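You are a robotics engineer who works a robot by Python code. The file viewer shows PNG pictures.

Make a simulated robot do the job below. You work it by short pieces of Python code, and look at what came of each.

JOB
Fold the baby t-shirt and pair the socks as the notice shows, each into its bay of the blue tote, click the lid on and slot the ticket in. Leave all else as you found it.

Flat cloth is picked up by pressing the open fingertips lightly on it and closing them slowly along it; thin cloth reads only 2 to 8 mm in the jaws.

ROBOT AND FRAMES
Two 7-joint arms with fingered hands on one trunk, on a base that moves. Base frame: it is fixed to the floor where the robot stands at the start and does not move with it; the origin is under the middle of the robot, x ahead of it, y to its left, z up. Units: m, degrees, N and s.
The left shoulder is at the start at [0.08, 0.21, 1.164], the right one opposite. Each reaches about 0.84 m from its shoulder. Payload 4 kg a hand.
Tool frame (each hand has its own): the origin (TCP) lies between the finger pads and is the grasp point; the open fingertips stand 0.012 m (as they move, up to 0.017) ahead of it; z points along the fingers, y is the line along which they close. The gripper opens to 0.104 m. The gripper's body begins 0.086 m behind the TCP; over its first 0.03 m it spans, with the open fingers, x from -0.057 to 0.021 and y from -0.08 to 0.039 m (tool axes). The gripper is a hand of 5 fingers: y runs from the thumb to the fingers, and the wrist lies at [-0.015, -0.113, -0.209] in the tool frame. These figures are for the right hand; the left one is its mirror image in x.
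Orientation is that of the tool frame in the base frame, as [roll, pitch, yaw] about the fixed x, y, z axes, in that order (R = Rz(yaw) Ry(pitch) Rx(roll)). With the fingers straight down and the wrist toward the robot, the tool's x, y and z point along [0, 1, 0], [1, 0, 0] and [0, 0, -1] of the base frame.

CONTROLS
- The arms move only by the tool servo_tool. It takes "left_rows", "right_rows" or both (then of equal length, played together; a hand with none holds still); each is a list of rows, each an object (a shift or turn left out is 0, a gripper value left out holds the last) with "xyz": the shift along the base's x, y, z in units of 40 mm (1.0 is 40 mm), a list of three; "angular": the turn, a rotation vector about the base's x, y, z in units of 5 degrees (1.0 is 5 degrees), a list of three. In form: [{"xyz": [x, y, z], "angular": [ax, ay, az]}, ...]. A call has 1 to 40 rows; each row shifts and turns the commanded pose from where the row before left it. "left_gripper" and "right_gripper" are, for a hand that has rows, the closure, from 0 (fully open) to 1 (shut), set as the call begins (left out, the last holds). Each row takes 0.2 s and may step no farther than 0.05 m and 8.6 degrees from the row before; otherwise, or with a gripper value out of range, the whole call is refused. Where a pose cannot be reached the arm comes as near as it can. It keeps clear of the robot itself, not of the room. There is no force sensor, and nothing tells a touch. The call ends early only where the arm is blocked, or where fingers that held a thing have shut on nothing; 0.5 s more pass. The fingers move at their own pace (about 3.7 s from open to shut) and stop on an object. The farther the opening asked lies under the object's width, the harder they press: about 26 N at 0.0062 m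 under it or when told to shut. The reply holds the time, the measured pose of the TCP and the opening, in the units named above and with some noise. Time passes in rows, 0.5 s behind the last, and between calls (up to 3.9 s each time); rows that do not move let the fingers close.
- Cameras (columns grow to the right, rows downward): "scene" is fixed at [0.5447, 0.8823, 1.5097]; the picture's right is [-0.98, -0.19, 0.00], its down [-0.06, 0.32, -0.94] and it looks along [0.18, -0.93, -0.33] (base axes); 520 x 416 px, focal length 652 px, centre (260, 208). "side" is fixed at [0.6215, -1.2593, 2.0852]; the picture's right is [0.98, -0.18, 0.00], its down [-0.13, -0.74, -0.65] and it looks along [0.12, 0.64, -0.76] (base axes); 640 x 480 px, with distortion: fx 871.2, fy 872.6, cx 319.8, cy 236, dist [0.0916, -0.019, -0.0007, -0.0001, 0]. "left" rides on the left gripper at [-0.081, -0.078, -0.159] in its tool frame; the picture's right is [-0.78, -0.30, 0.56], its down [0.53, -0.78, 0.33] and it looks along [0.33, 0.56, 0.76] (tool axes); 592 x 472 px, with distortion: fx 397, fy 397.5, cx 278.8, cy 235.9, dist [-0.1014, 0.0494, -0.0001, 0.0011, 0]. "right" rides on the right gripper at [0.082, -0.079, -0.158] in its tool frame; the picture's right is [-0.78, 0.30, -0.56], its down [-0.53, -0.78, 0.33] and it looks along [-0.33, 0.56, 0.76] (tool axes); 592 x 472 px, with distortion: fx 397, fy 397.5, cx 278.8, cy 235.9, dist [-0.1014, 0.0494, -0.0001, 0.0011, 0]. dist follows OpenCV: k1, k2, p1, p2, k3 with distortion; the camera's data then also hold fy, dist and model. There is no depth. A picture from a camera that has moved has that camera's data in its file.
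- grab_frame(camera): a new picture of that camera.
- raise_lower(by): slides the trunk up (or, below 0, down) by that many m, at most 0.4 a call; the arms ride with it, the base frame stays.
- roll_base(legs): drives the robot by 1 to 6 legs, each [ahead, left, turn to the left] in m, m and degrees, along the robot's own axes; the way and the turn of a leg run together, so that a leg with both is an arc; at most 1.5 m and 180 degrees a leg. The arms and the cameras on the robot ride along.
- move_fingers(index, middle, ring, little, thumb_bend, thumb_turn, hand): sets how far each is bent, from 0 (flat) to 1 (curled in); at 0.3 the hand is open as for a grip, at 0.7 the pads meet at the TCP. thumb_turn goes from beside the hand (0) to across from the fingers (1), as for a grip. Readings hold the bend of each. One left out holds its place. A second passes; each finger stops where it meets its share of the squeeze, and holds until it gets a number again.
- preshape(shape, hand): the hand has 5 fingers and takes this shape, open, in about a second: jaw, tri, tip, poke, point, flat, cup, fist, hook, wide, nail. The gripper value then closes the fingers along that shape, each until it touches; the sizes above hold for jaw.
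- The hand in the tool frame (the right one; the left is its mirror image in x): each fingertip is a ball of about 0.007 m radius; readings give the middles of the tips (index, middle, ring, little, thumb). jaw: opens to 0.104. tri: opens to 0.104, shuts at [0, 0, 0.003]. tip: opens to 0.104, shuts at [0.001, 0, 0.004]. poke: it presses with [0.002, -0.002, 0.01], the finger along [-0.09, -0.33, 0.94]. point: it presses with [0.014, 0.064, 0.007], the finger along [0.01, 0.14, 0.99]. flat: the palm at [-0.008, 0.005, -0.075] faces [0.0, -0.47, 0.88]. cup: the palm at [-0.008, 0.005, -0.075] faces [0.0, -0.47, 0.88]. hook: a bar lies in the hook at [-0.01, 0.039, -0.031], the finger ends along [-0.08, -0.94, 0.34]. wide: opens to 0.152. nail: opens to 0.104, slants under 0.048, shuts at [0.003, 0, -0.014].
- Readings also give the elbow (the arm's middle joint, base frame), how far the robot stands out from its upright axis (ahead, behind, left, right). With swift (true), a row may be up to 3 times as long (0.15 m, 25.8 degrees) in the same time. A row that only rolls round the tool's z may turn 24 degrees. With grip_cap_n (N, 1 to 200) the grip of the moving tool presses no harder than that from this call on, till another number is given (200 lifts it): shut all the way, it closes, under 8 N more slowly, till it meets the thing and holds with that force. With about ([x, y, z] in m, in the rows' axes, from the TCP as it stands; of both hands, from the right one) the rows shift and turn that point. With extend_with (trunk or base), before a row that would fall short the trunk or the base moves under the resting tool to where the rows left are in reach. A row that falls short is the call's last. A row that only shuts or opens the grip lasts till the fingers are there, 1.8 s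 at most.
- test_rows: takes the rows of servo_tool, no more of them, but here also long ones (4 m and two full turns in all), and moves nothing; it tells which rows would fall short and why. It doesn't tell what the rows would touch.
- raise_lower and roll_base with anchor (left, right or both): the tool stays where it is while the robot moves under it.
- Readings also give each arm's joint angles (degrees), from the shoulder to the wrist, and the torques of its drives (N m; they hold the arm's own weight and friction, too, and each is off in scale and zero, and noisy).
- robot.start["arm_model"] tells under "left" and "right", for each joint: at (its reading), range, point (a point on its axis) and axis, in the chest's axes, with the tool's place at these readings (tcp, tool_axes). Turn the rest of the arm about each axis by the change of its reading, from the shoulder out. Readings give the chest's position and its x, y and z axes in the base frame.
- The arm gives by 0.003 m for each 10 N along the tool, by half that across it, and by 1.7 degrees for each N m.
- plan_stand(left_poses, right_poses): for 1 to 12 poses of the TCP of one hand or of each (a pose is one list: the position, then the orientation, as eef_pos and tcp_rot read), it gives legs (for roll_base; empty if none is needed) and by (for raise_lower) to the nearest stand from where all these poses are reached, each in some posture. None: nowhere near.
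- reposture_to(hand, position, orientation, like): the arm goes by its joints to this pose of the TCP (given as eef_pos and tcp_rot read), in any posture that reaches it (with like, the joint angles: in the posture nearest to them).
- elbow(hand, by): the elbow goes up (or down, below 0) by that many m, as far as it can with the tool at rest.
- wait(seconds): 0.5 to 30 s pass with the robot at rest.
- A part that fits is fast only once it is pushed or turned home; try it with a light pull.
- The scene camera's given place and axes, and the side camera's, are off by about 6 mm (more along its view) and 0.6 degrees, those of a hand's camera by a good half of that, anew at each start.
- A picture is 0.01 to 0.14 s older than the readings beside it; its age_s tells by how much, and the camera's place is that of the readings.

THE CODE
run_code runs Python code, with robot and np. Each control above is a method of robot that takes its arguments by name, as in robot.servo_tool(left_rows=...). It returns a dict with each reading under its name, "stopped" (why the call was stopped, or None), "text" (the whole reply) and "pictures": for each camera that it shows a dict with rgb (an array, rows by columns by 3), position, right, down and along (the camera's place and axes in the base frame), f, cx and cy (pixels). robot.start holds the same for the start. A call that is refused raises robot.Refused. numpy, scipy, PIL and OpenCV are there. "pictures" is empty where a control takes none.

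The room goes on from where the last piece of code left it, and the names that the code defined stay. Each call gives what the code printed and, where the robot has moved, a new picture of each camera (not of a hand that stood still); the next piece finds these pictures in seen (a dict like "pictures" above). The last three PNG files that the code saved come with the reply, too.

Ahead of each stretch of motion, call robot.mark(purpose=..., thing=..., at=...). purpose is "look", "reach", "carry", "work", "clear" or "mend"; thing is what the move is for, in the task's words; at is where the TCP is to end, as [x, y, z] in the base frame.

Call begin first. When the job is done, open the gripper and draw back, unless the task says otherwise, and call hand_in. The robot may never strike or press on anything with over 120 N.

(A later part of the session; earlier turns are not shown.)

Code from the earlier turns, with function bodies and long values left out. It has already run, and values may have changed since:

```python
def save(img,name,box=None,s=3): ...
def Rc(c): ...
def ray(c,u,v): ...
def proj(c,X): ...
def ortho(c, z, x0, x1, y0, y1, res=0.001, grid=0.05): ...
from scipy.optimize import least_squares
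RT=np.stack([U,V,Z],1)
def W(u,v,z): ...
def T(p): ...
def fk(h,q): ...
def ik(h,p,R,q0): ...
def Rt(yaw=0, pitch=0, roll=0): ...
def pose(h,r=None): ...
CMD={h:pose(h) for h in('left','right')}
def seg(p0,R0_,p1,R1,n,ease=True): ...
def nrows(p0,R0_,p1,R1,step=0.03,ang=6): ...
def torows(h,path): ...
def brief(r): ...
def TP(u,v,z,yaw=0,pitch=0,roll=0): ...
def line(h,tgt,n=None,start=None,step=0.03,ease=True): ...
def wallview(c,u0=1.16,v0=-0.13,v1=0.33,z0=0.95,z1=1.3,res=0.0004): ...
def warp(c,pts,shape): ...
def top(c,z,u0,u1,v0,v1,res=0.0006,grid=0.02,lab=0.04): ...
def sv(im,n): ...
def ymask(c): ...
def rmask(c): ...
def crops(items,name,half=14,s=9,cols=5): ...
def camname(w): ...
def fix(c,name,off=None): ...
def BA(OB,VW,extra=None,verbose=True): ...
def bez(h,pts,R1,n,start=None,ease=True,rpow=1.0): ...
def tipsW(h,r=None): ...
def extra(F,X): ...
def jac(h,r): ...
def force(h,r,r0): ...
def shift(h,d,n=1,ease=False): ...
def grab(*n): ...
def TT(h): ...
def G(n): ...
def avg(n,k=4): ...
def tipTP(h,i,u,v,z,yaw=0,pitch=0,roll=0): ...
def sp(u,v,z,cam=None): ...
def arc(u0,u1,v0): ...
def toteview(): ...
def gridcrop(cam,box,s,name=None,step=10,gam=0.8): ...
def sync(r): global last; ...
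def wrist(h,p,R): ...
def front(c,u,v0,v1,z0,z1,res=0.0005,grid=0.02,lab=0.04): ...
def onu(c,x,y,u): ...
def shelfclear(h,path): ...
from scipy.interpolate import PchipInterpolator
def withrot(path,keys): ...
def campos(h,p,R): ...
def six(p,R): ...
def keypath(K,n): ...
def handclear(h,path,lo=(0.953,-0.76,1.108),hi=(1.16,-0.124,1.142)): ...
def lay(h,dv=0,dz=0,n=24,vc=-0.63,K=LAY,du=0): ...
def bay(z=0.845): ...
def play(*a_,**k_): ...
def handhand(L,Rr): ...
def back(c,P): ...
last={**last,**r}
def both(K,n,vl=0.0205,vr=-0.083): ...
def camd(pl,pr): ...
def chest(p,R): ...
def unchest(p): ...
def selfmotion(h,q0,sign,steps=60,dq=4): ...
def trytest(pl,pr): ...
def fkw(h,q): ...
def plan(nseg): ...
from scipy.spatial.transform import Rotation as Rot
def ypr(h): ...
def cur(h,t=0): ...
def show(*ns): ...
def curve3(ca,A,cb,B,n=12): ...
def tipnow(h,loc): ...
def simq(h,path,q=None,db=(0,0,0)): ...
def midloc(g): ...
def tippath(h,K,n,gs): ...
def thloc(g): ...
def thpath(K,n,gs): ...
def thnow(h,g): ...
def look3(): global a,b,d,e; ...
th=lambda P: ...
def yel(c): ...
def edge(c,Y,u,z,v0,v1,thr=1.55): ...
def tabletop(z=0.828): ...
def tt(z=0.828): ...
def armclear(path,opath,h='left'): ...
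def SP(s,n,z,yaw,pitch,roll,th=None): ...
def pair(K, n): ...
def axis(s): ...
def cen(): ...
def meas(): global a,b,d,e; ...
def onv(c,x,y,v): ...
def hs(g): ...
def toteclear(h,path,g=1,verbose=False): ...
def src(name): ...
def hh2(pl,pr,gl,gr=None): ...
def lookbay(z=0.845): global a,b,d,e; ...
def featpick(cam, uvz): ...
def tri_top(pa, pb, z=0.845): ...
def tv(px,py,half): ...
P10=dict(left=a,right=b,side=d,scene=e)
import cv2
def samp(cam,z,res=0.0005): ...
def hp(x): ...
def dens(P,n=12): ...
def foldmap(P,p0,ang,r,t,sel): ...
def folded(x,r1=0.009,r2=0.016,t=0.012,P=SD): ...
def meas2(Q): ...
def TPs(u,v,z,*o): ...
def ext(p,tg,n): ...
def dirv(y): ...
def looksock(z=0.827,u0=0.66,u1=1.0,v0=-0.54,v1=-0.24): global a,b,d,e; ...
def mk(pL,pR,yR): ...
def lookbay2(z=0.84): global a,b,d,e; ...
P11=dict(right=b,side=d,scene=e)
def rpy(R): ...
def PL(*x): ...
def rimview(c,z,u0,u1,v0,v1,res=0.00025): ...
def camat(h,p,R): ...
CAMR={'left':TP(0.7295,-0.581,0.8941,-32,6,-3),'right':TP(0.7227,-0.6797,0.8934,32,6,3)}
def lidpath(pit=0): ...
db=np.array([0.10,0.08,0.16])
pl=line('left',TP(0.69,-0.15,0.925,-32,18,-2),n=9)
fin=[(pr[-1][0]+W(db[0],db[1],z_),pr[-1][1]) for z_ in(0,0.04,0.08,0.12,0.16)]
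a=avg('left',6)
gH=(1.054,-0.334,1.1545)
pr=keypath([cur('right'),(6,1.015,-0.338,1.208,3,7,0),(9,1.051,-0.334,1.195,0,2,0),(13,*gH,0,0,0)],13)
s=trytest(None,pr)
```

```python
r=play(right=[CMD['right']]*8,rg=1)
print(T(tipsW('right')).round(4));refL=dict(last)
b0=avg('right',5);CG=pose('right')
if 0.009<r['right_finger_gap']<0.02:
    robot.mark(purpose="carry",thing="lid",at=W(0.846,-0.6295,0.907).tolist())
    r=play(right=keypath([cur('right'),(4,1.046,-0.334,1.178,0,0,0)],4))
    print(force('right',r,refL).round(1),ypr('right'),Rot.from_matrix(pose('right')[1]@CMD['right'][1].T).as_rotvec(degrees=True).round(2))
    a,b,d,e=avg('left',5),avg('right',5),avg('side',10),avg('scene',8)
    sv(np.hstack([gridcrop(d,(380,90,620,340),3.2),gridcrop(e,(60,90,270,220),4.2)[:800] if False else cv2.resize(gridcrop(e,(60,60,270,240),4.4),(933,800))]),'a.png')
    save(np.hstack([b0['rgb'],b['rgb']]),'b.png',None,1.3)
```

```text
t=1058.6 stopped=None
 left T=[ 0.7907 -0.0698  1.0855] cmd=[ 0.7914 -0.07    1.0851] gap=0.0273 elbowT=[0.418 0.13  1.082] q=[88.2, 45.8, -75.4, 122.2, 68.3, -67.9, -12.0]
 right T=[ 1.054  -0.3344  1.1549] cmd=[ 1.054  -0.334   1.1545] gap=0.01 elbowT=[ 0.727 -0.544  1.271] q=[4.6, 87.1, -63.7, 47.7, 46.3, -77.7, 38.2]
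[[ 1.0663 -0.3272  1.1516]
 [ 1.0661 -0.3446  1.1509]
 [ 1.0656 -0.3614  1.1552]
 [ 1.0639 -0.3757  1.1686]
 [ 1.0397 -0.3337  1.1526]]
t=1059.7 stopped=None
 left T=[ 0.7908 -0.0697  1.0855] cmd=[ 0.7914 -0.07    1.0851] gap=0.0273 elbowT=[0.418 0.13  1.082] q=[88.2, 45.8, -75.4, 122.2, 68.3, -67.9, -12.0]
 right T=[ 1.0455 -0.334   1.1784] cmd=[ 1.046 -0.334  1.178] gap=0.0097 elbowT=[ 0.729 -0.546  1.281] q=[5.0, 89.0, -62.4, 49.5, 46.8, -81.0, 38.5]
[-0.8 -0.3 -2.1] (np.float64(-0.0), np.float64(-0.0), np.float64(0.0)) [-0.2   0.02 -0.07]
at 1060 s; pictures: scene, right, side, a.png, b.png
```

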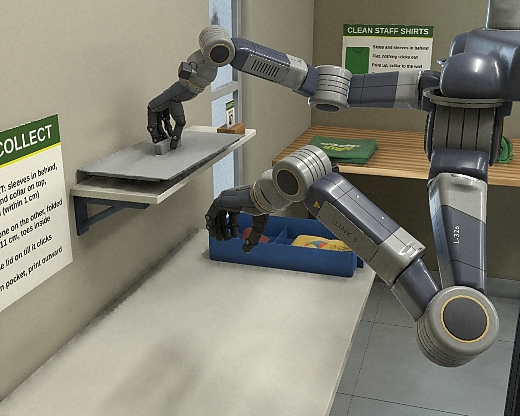

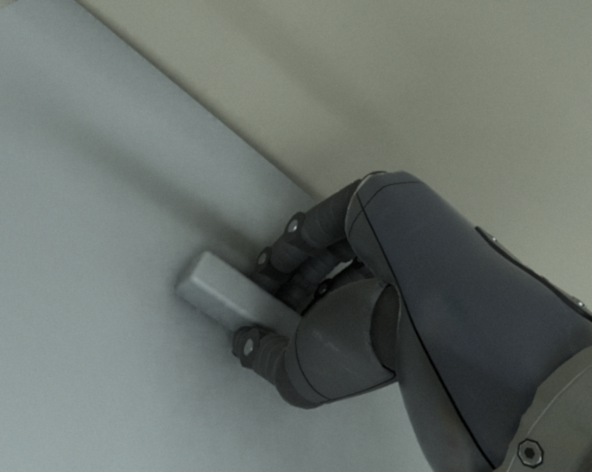

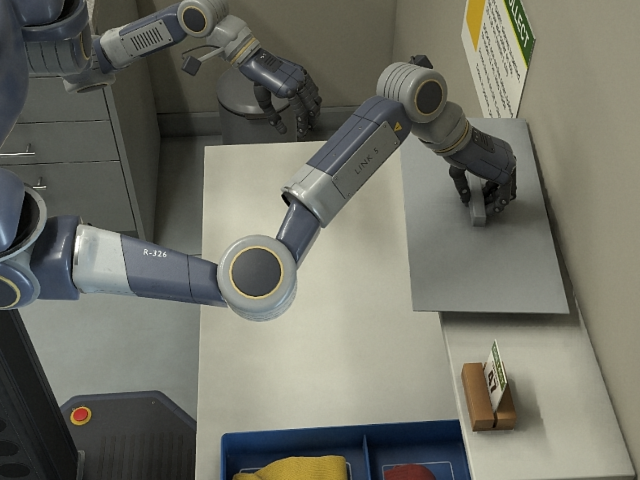

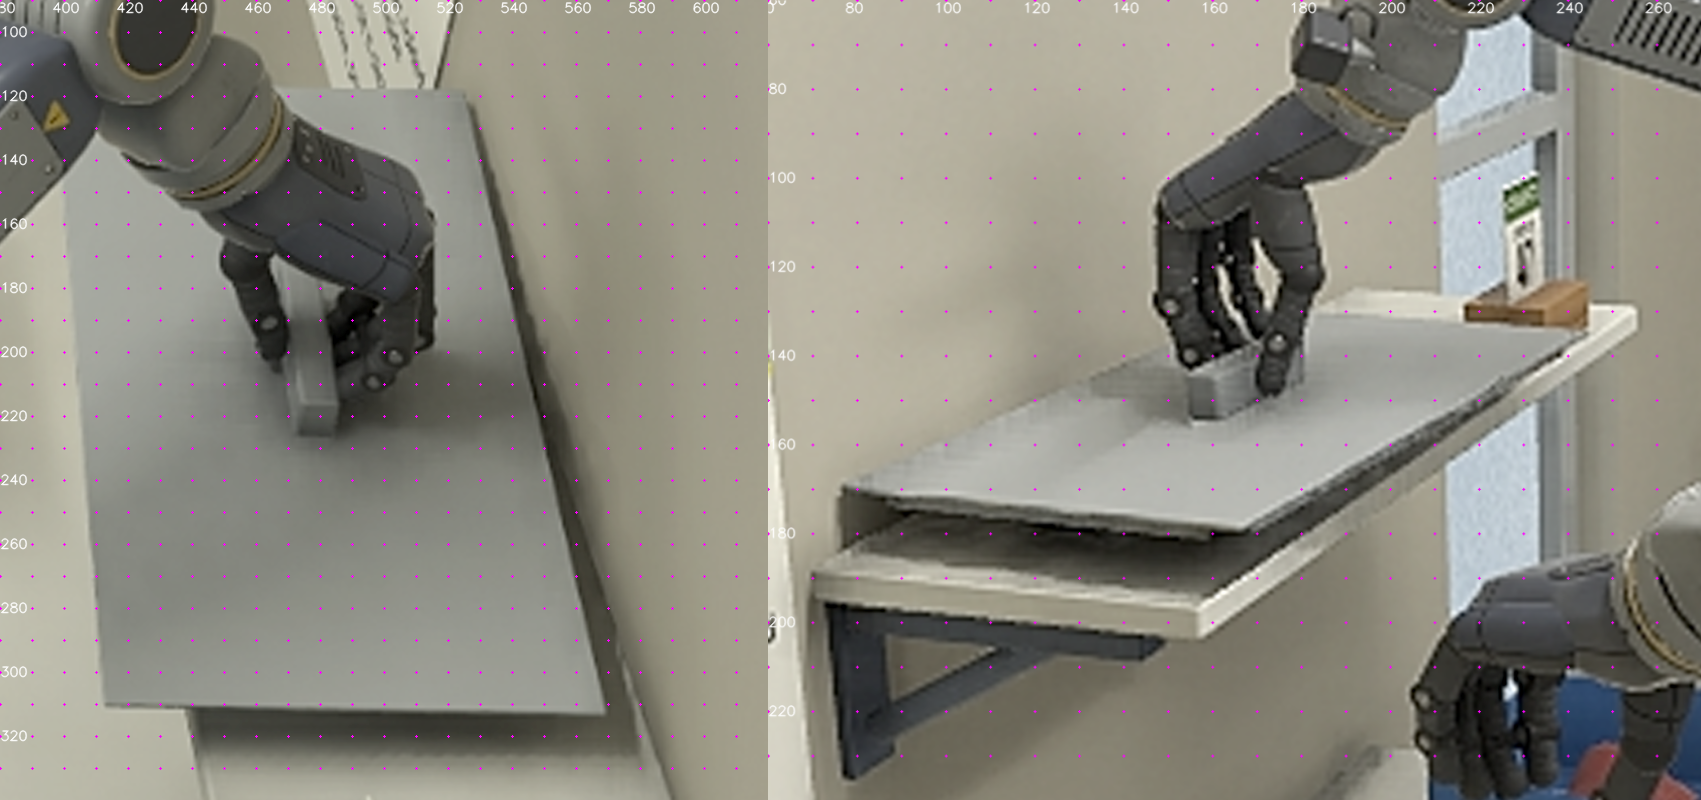

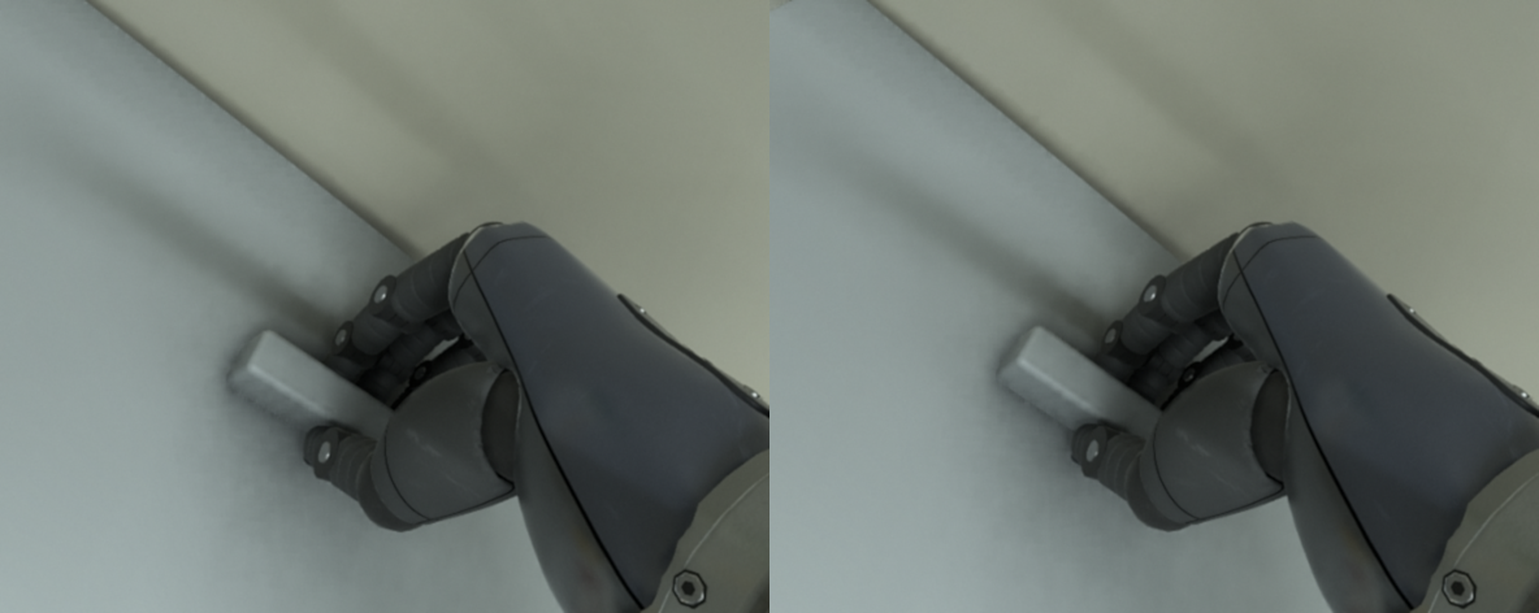

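```python
LW,LL=0.204,0.384
LC={'FL':(LW/2,LL/2,0),'NL':(-LW/2,LL/2,0),'NR':(-LW/2,-LL/2,0),'FR':(LW/2,-LL/2,0)}
def lidfit(obs,x0):
    def res(x):
        R=RT@Rot.from_rotvec(x[3:],degrees=True).as_matrix();c=W(*x[:3])
        return np.concatenate([np.ravel(proj(cam,(c+R@np.array(LC[k]))[None]))[:2]-np.array(px) for cam,k,px in obs])
    o=least_squares(res,x0);return o.x,o.fun
obs=[(d,'FL',(525.5,118)),(d,'NR',(412.5,310.7)),(d,'FR',(568.7,313.3)),(e,'FL',(77,169)),(e,'NL',(168,178)),(e,'NR',(243,134))]
x,f_=lidfit(obs,[1.046,-0.337,1.163,0,0,-4]);print(x.round(4),f_.round(1))
d0,e0=P11['side'],P11['scene']
x0,f0=lidfit([(d0,'NL',(395,131.5)),(d0,'FL',(518.5,123.5)),(d0,'NR',(430.5,326.5)),(d0,'FR',(585,320)),(e0,'NL',(170,190)),(e0,'FL',(76.5,182))],[1.054,-0.337,1.14,0,0,0]);print(x0.round(4),f0.round(1))
p,R=pose('right');RL=RT@Rot.from_rotvec(x[3:],degrees=True).as_matrix()
LH=(R.T@(W(*x[:3])-p),R.T@RL);print(LH[0].round(4))
def lidpose(p,R):return p+R@LH[0],R@LH[1]
def handfor(u,v,z,yaw,tilt=(0,0)):
    RL=RT@Rot.from_rotvec([tilt[0],tilt[1],0],degrees=True).as_matrix()@Rot.from_euler('z',yaw,degrees=True).as_matrix();R=RL@LH[1].T;return W(u,v,z)-R@LH[0],R
def lidpath(K,n):
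    K=np.array(K,float);f=PchipInterpolator(K[:,0],K[:,1:]);return [handfor(*f(K[0,0]+(K[-1,0]-K[0,0])*(i+1)/n)) for i in range(n)]
OB=[((0.971,-0.76,1.108),(1.16,-0.124,1.128)),((1.158,-2,0),(2,2,3)),((0.97,-0.72,1.128),(1.05,-0.585,1.23)),((0.99,-0.73,1.09),(1.16,-0.67,1.11)),((1.06,-0.73,1.02),(1.16,-0.67,1.11)),((0.99,-0.19,1.09),(1.16,-0.13,1.11)),((1.06,-0.19,1.02),(1.16,-0.13,1.11)),((0.656,-0.7295,0.82),(1.036,-0.5295,0.889))]
def lidclear(path):
    g=np.array([(sx*LW/2*i_,sy*LL/2*j_,z_) for sx in(-1,1) for sy in(-1,1) for i_,j_ in [(1,t) for t in np.linspace(0,1,8)]+[(t,1) for t in np.linspace(0,1,5)] for z_ in(0,-0.012)])
    o=np.ones(len(OB)+1);pl_,Rl=CMD['left']
    for p,R in path:
        c,RL=lidpose(p,R);Pw=c+g@RL.T;Pt=np.array([T(q) for q in Pw])
        for k,(lo,hi) in enumerate(OB):o[k]=min(o[k],np.linalg.norm(Pt-np.clip(Pt,lo,hi),axis=1).min())
        for c_,r_ in hs(0.75):o[-1]=min(o[-1],np.linalg.norm(Pw-(pl_+Rl@(np.array(c_)*[-1,1,1])),axis=1).min()-r_)
    return o.round(3)
K=[(0,*x[:3],x[5]),(4,0.96,-0.345,1.170,-2),(9,0.845,-0.39,1.155,2),(15,0.822,-0.48,1.03,10),(21,0.83,-0.57,0.975,50),(27,0.844,-0.625,0.945,86),(30,0.846,-0.6295,0.925,90)]
pr=lidpath(K,30);s=trytest(None,pr);Q=simq('right',pr);print(s,lidclear(pr),handclear('right',pr[8:]),Q[[8,14,20,29]].round(0))
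```

```text
[ 1.0421 -0.336   1.1628 -0.2713  1.1599 -4.0814] [-0.6 -0.3 -0.1 -0.3  1.2  0.3 -0.3  0.4 -0.5 -0.1  2.2  0.5]
[ 1.0543 -0.335   1.1366  0.2001  0.1587  0.2561] [-0.9 -1.   1.3  1.1  0.7  0.6 -0.8 -0.8  0.7  0.4 -0.4 -0.3]
[-0.002  -0.0034  0.0156]
every row is in reach [0.021 0.022 0.017 0.063 0.058 0.043 0.044 0.024 0.066] 0.024 [[  31.   78.  -61.  108.   51. -101.   53.    0.]
 [  61.   57.  -79.  116.   44.  -80.   30.    0.]
 [  73.   57.  -78.   91.   83.  -73.  -44.    0.]
 [  56.   64.  -74.   54.   98.  -93.  -99.    0.]]
at 1060 s; pictures: scene, side
```

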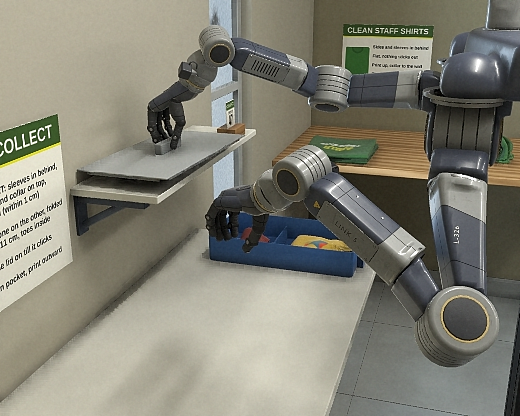

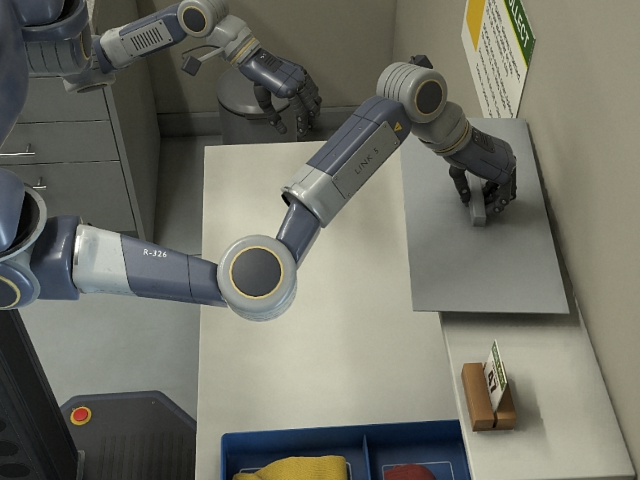

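```python
r=play(right=pr[:21],quiet=True);bmid=avg('right',3)
r=play(right=pr[21:])
a,b,d,e=avg('left',5),avg('right',6),avg('side',10),avg('scene',10)
gridcrop(d,(200,390,490,480),5.5,'a.png',step=10)
gridcrop(e,(195,190,385,285),8,'b.png',step=10)
save(np.hstack([bmid['rgb'],b['rgb']]),'c.png',None,1.3)
```

```text
t=1067.4 stopped=None
 left T=[ 0.7909 -0.0711  1.0856] cmd=[ 0.7914 -0.07    1.0851] gap=0.0273 elbowT=[0.419 0.129 1.082] q=[88.1, 45.8, -75.4, 122.1, 68.2, -67.9, -12.1]
 right T=[ 0.8438 -0.6275  0.9411] cmd=[ 0.8438 -0.6265  0.9407] gap=0.0089 elbowT=[ 0.565 -0.737  1.164] q=[56.3, 64.9, -76.3, 53.6, 99.7, -91.7, -99.3]
at 1067 s; pictures: scene, right, side, a.png, b.png, c.png
```

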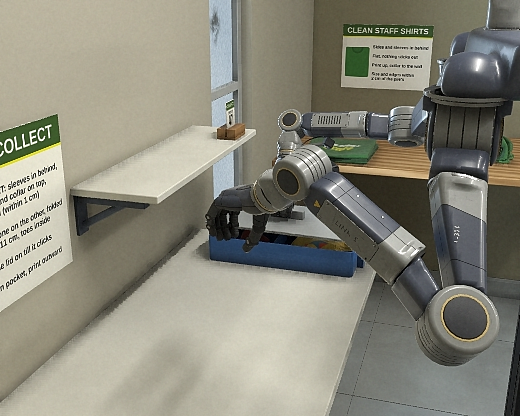

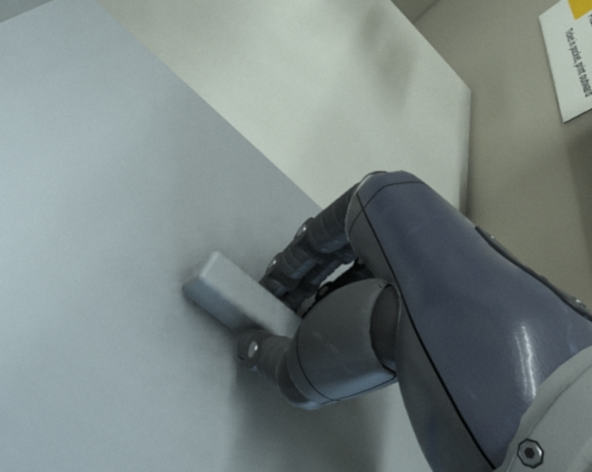

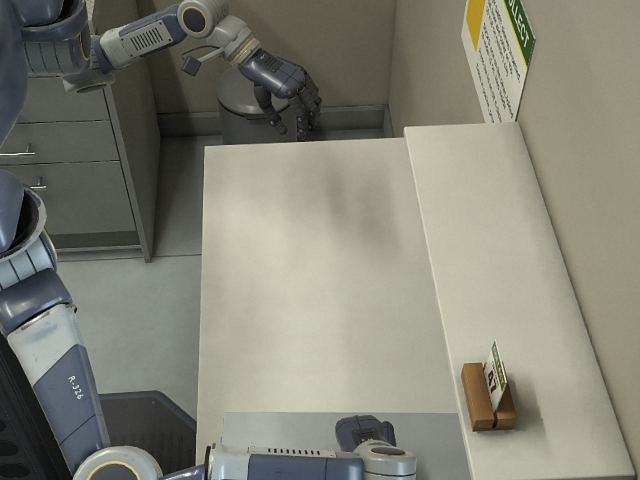

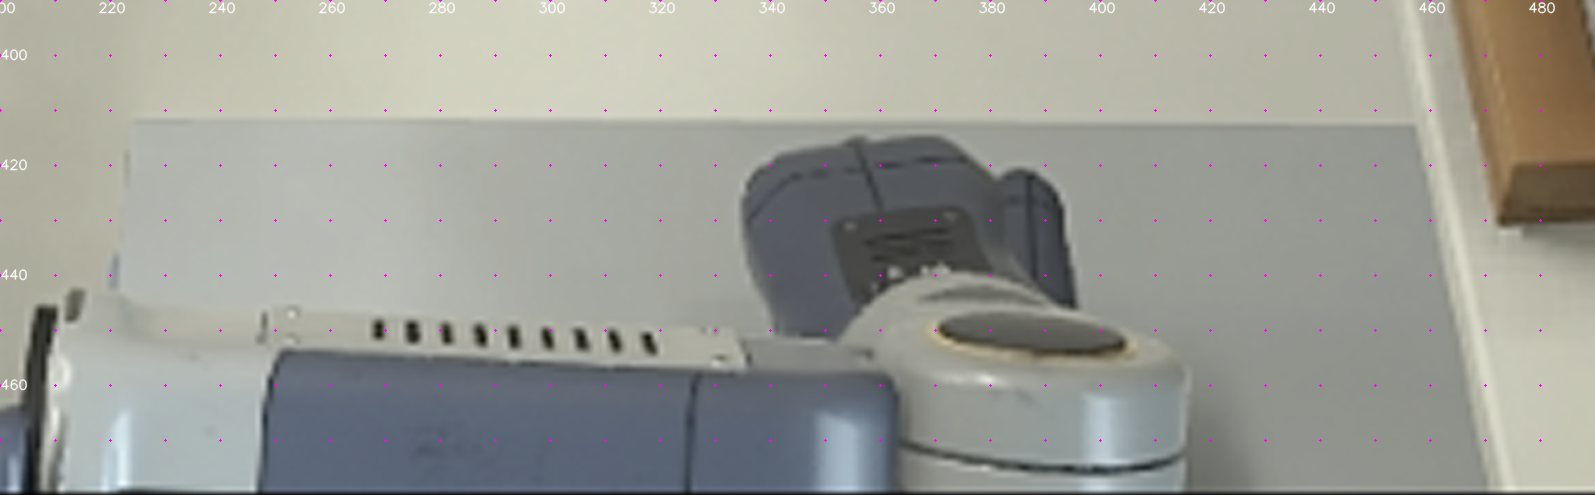

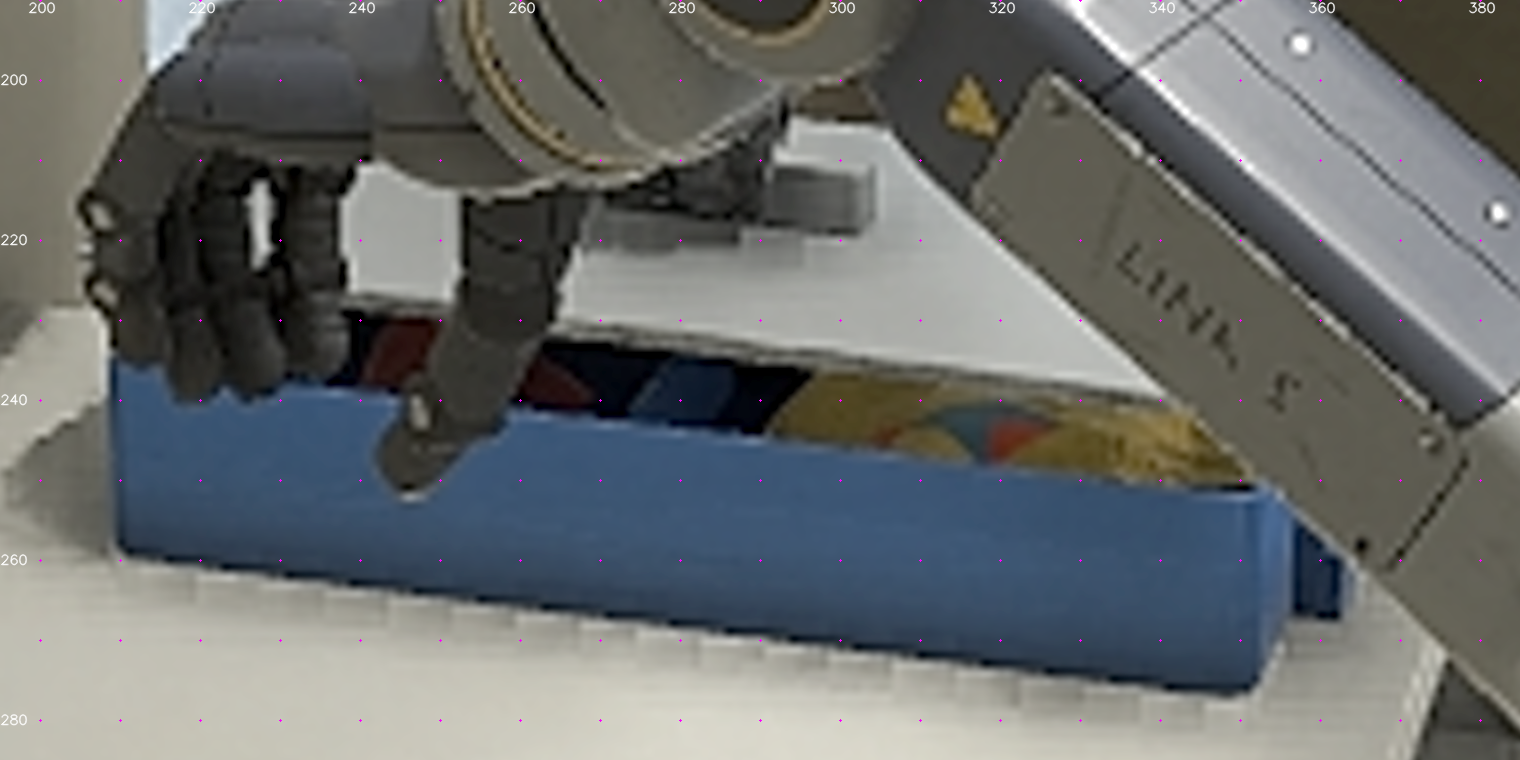

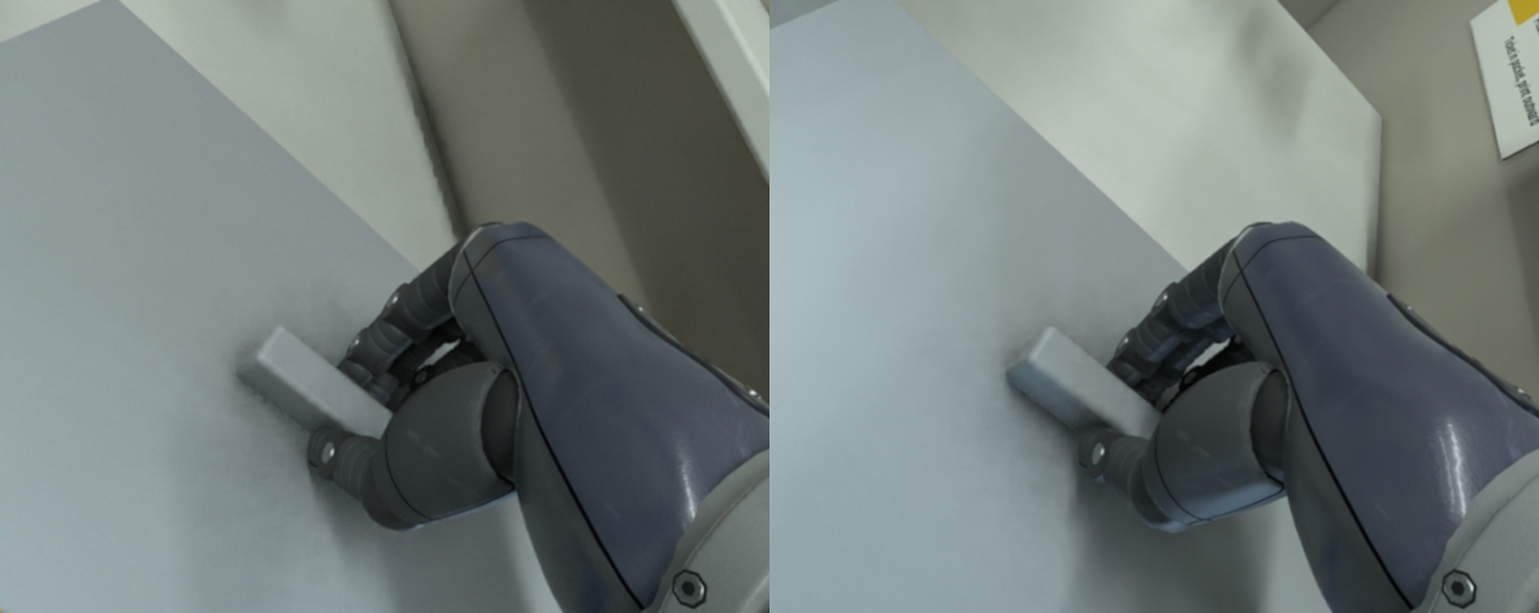

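```python
from scipy.ndimage import map_coordinates,gaussian_filter
def edgepts(cam,p0,p1,n=15,w=4):
    im=gaussian_filter(np.asarray(cam['rgb'],float),(0.6,0.6,0));p0,p1=np.array(p0,float),np.array(p1,float);t=(p1-p0)/np.linalg.norm(p1-p0);nn=np.array([-t[1],t[0]]);out=[]
    s=np.arange(-w,w+0.01,0.1)
    for f in np.linspace(0,1,n):
        c=p0+(p1-p0)*f;prof=0
        for o in(-1.5,-0.75,0,0.75,1.5):
            P_=c+o*t+np.outer(s,nn);prof=prof+np.stack([map_coordinates(im[...,k],[P_[:,1],P_[:,0]],order=3,mode='nearest') for k in range(3)],1)
        g=np.linalg.norm(np.gradient(prof,axis=0),axis=1);out.append(c+s[g.argmax()]*nn)
    return np.array(out)
def lineres(cam,px,A,B):
    o,dv=ray(cam,*px);t=(B-A)/np.linalg.norm(B-A);n=np.cross(t,A-o);n/=np.linalg.norm(n);return n@dv/np.linalg.norm(dv)*cam['f']
def lidfit2(E,PTS,x0):
    def res(x):
        R=RT@Rot.from_rotvec([x[3],x[4],0],degrees=True).as_matrix()@Rot.from_euler('z',x[5],degrees=True).as_matrix();c=W(*x[:3]);o=[]
        for cam,A,B,pts_ in E:
            A_,B_=c+R@np.array(A),c+R@np.array(B);o+=[lineres(cam,p_,A_,B_)/np.sqrt(len(pts_)/4) for p_ in pts_]
        for cam,A,px in PTS:o+=list(np.ravel(proj(cam,(c+R@np.array(A))[None]))[:2]-np.array(px))
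        return np.array(o)
    o=least_squares(res,x0,x_scale=[.001,.001,.001,.3,.3,.3]);cov=np.linalg.inv(o.jac.T@o.jac)*0.25
    return o.x,o.fun,np.sqrt(np.diag(cov))
# lid frame: +x = far edge on the shelf (now left side), +y = left end on the shelf (now near end)
FL,NL,NR,FR=[LC[k] for k in('FL','NL','NR','FR')]
E=[(d,FL,FR,edgepts(d,(230,412),(450,413))),(d,FL,NL,edgepts(d,(223.7,415),(222,430),4,2.5)),(b,FL,FR,edgepts(b,(110,12),(315,203),15,6)),(b,FL,NL,edgepts(b,(4,21),(55,2),6,4))]
for cam,A,B,p_ in E:print(p_[[0,len(p_)//2,-1]].round(1).tolist())
gridcrop(b,(165,235,275,345),9,'a.png',step=5,gam=0.8)
gridcrop(e,(230,195,350,250),12,'b.png',step=5)
```

```text
[[230.0, 411.5], [340.0, 411.9], [450.0, 412.5]]
[[223.5, 415.0], [222.5, 425.0], [222.6, 430.1]]
[[108.8, 13.2], [212.5, 107.5], [315.4, 202.6]]
[[3.8, 20.5], [33.9, 7.8], [54.2, -0.2]]
at 1067 s; pictures: a.png, b.png
```

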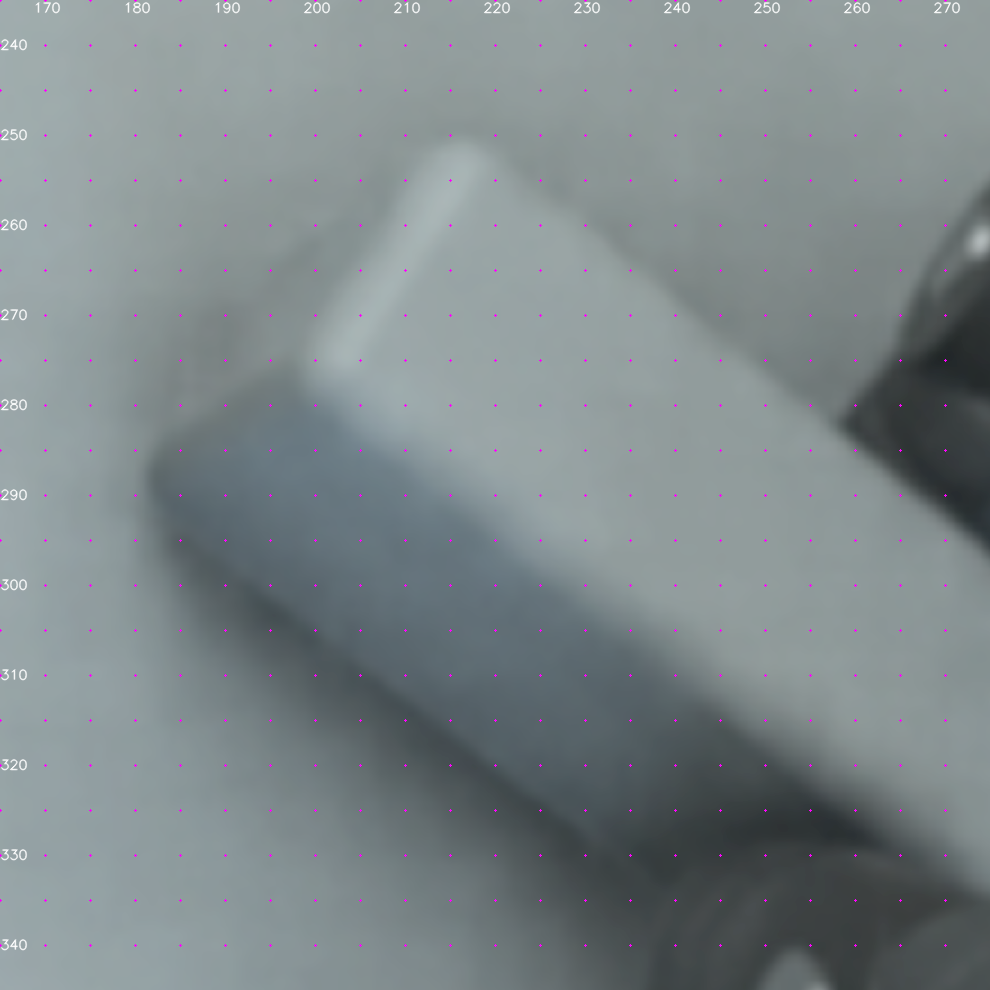

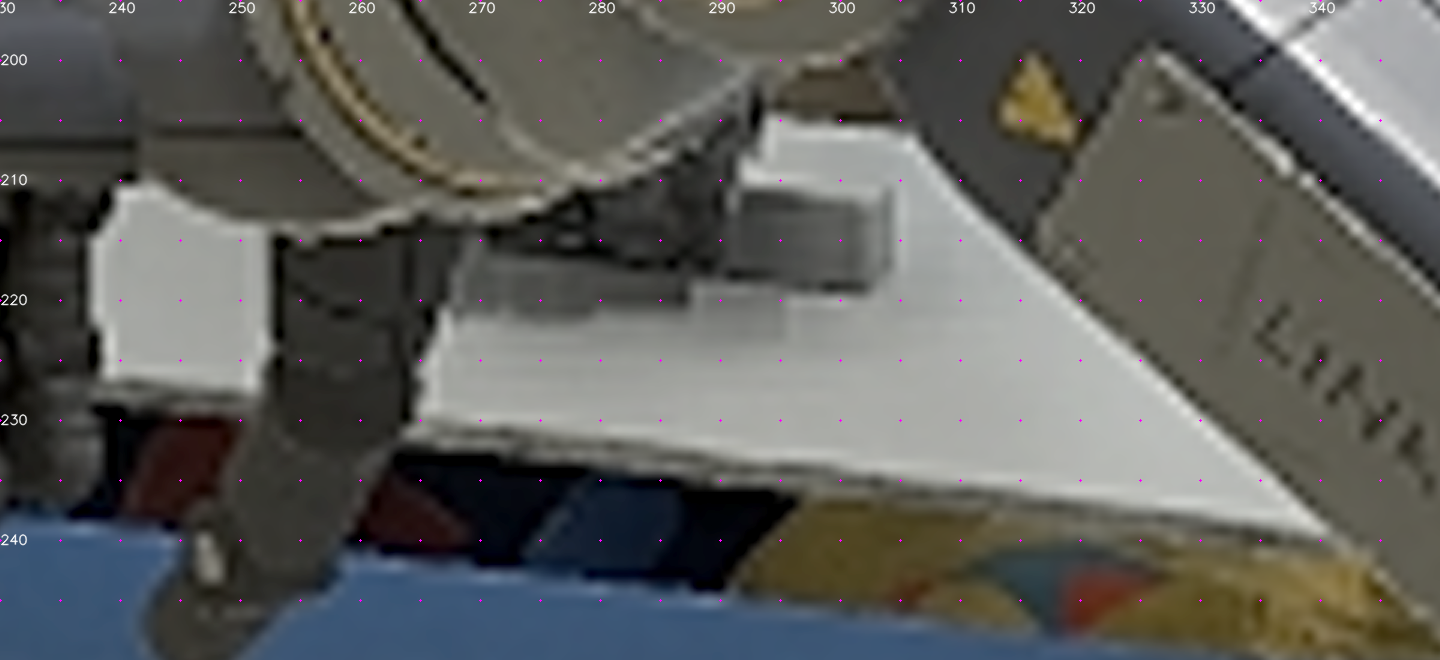

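```python
E=[(d,FL,FR,edgepts(d,(230,412),(450,413))),(d,FL,NL,np.array([[223.7,413],[221.3,436.]])),(b,FL,FR,edgepts(b,(110,12),(315,203),15,6)),(b,FL,NL,edgepts(b,(4,21),(40,6),6,4)),
(e,FL,FR,np.array([[240,226.7],[267,230.0],[300,234.2],[335,238.4]])),(e,NL,NR,np.array([[296,204.7],[303,205.4]]))]
PT=[(b,(0.008,0.045,0.022),(216,249)),(b,(-0.008,0.045,0.022),(199,277)),(b,(-0.008,0.045,0),(180,291))]
x,f_,sd=lidfit2(E,PT,[0.846,-0.63,0.925,0,0,87]);print(x.round(4),sd.round(4));print(f_.round(1))
C_=np.array([W(0.656,-0.5295,0.889),W(0.656,-0.7295,0.889),W(0.85,-0.5295,0.889),W(1.036,-0.5295,0.889)])
for pk_ in((0.78,-0.30,0.95,-50,25,0),(0.76,-0.36,0.94,-55,25,0),(0.75,-0.36,0.93,-60,35,0),(0.78,-0.33,0.93,-65,35,0),(0.74,-0.38,0.95,-50,30,0)):
    c=camat('left',*TP(*pk_));pa=line('left',TP(*pk_),n=12);print(pk_,T(c['position']).round(3),np.round(proj(c,C_)).tolist(),simq('left',pa)[-1].round(0))
```

```text
[ 0.8502 -0.6296  0.9253 -0.5034  0.8022 86.6384] [0.0001 0.0003 0.0004 0.1392 0.1337 0.1286]
[ 0.6  0.6  0.6  0.6  0.5  0.5  0.5  0.4 -1.  -1.2  0.3  0.3  0.3  0.3  0.3 -0.8 -1.7  0.1  0.4  0.2  0.2  0.3  0.1  0.1  0.  -0.  -0.  -0.1 -0.1
 -0.2 -0.2 -0.2  0.1  0.2  0.2  0.1  0.2  0.2  0.1  0.2  0.4  0.5 -0.2 -0.2  0.   1.3  0.1 -0.5 -0.3 -1.7]
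(0.78, -0.3, 0.95, -50, 25, 0) [ 0.634 -0.249  1.057] [[689.0, 33.0], [715.0, -127.0], [394.0, 125.0], [273.0, 163.0]] [  80.   20. -110.  109.   39.  -42.  -23.    0.]
(0.76, -0.36, 0.94, -55, 25, 0) [ 0.619 -0.297  1.047] [[589.0, 100.0], [595.0, -47.0], [330.0, 176.0], [219.0, 209.0]] [  70.   13. -107.  105.   34.  -42.  -23.    0.]
(0.75, -0.36, 0.93, -60, 35, 0) [ 0.607 -0.27   1.012] [[551.0, 120.0], [555.0, 19.0], [323.0, 211.0], [220.0, 252.0]] [  83.   20. -121.  101.   63.  -27.  -49.    0.]
(0.78, -0.33, 0.93, -65, 35, 0) [ 0.645 -0.228  1.012] [[573.0, 83.0], [549.0, 10.0], [342.0, 192.0], [228.0, 246.0]] [  74.   18. -101.   95.   78.  -42.  -66.    0.]
(0.74, -0.38, 0.95, -50, 30, 0) [ 0.589 -0.322  1.045] [[586.0, 160.0], [626.0, -6.0], [338.0, 208.0], [238.0, 228.0]] [  89.   13. -133.  109.   16.  -33.   -7.    0.]
at 1067 s; pictures: none, as the robot has not moved
```

```python
def setLH(x):
    global LH
    p,R=CMD['right'];RL=RT@Rot.from_rotvec([x[3],x[4],0],degrees=True).as_matrix()@Rot.from_euler('z',x[5],degrees=True).as_matrix()
    LH=(R.T@(W(*x[:3])-p),R.T@RL)
setLH(x)
pr=line('right',handfor(0.846,-0.6295,0.907,90),n=12)
lk=(0.765,-0.36,0.94,-66,30,0);pl=line('left',TP(*lk),n=12)
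c=camat('left',*pl[-1]);print(np.round(proj(c,C_)).tolist())
s=trytest(pl,pr);Q=simq('left',pl);print(s,Q[-1].round(0),Q[:,1].min(),simq('right',pr)[-1].round(0),hh2(pl,pr,0.75,0.9),wrist('left',*pl[-1]))
if 'every' in s and Q[:,1].min()>10:
    robot.mark(purpose="carry",thing="lid",at=pr[-1][0].tolist())
    r=play(left=pl,right=pr)
    a,b,d,e=avg('left',8),avg('right',6),avg('side',10),avg('scene',10)
    gridcrop(a,(330,20,592,230),5.5,'a.png',step=10,gam=0.8)
    gridcrop(a,(150,120,400,270),5.5,'b.png',step=10,gam=0.8)
```

```text
[[542.0, 114.0], [518.0, 18.0], [313.0, 211.0], [200.0, 259.0]]
every row is in reach [ 61.  21. -97.  99.  63. -39. -46.   0.] 21.20101378561128 [  56.   63.  -77.   52.   99.  -92. -105.    0.] 0.1953 [ 0.6964 -0.169   1.0645]
t=1071.0 stopped=None
 left T=[ 0.7643 -0.3601  0.9404] cmd=[ 0.765 -0.36   0.94 ] gap=0.0273 elbowT=[0.467 0.025 1.017] q=[61.3, 21.2, -97.5, 99.2, 62.4, -39.2, -45.4]
 right T=[ 0.8391 -0.6285  0.9229] cmd=[ 0.8392 -0.627   0.9223] gap=0.0084 elbowT=[ 0.563 -0.733  1.156] q=[55.9, 63.3, -76.9, 52.1, 98.7, -91.7, -104.3]
at 1071 s; pictures: scene, right, left, side, a.png, b.png
```

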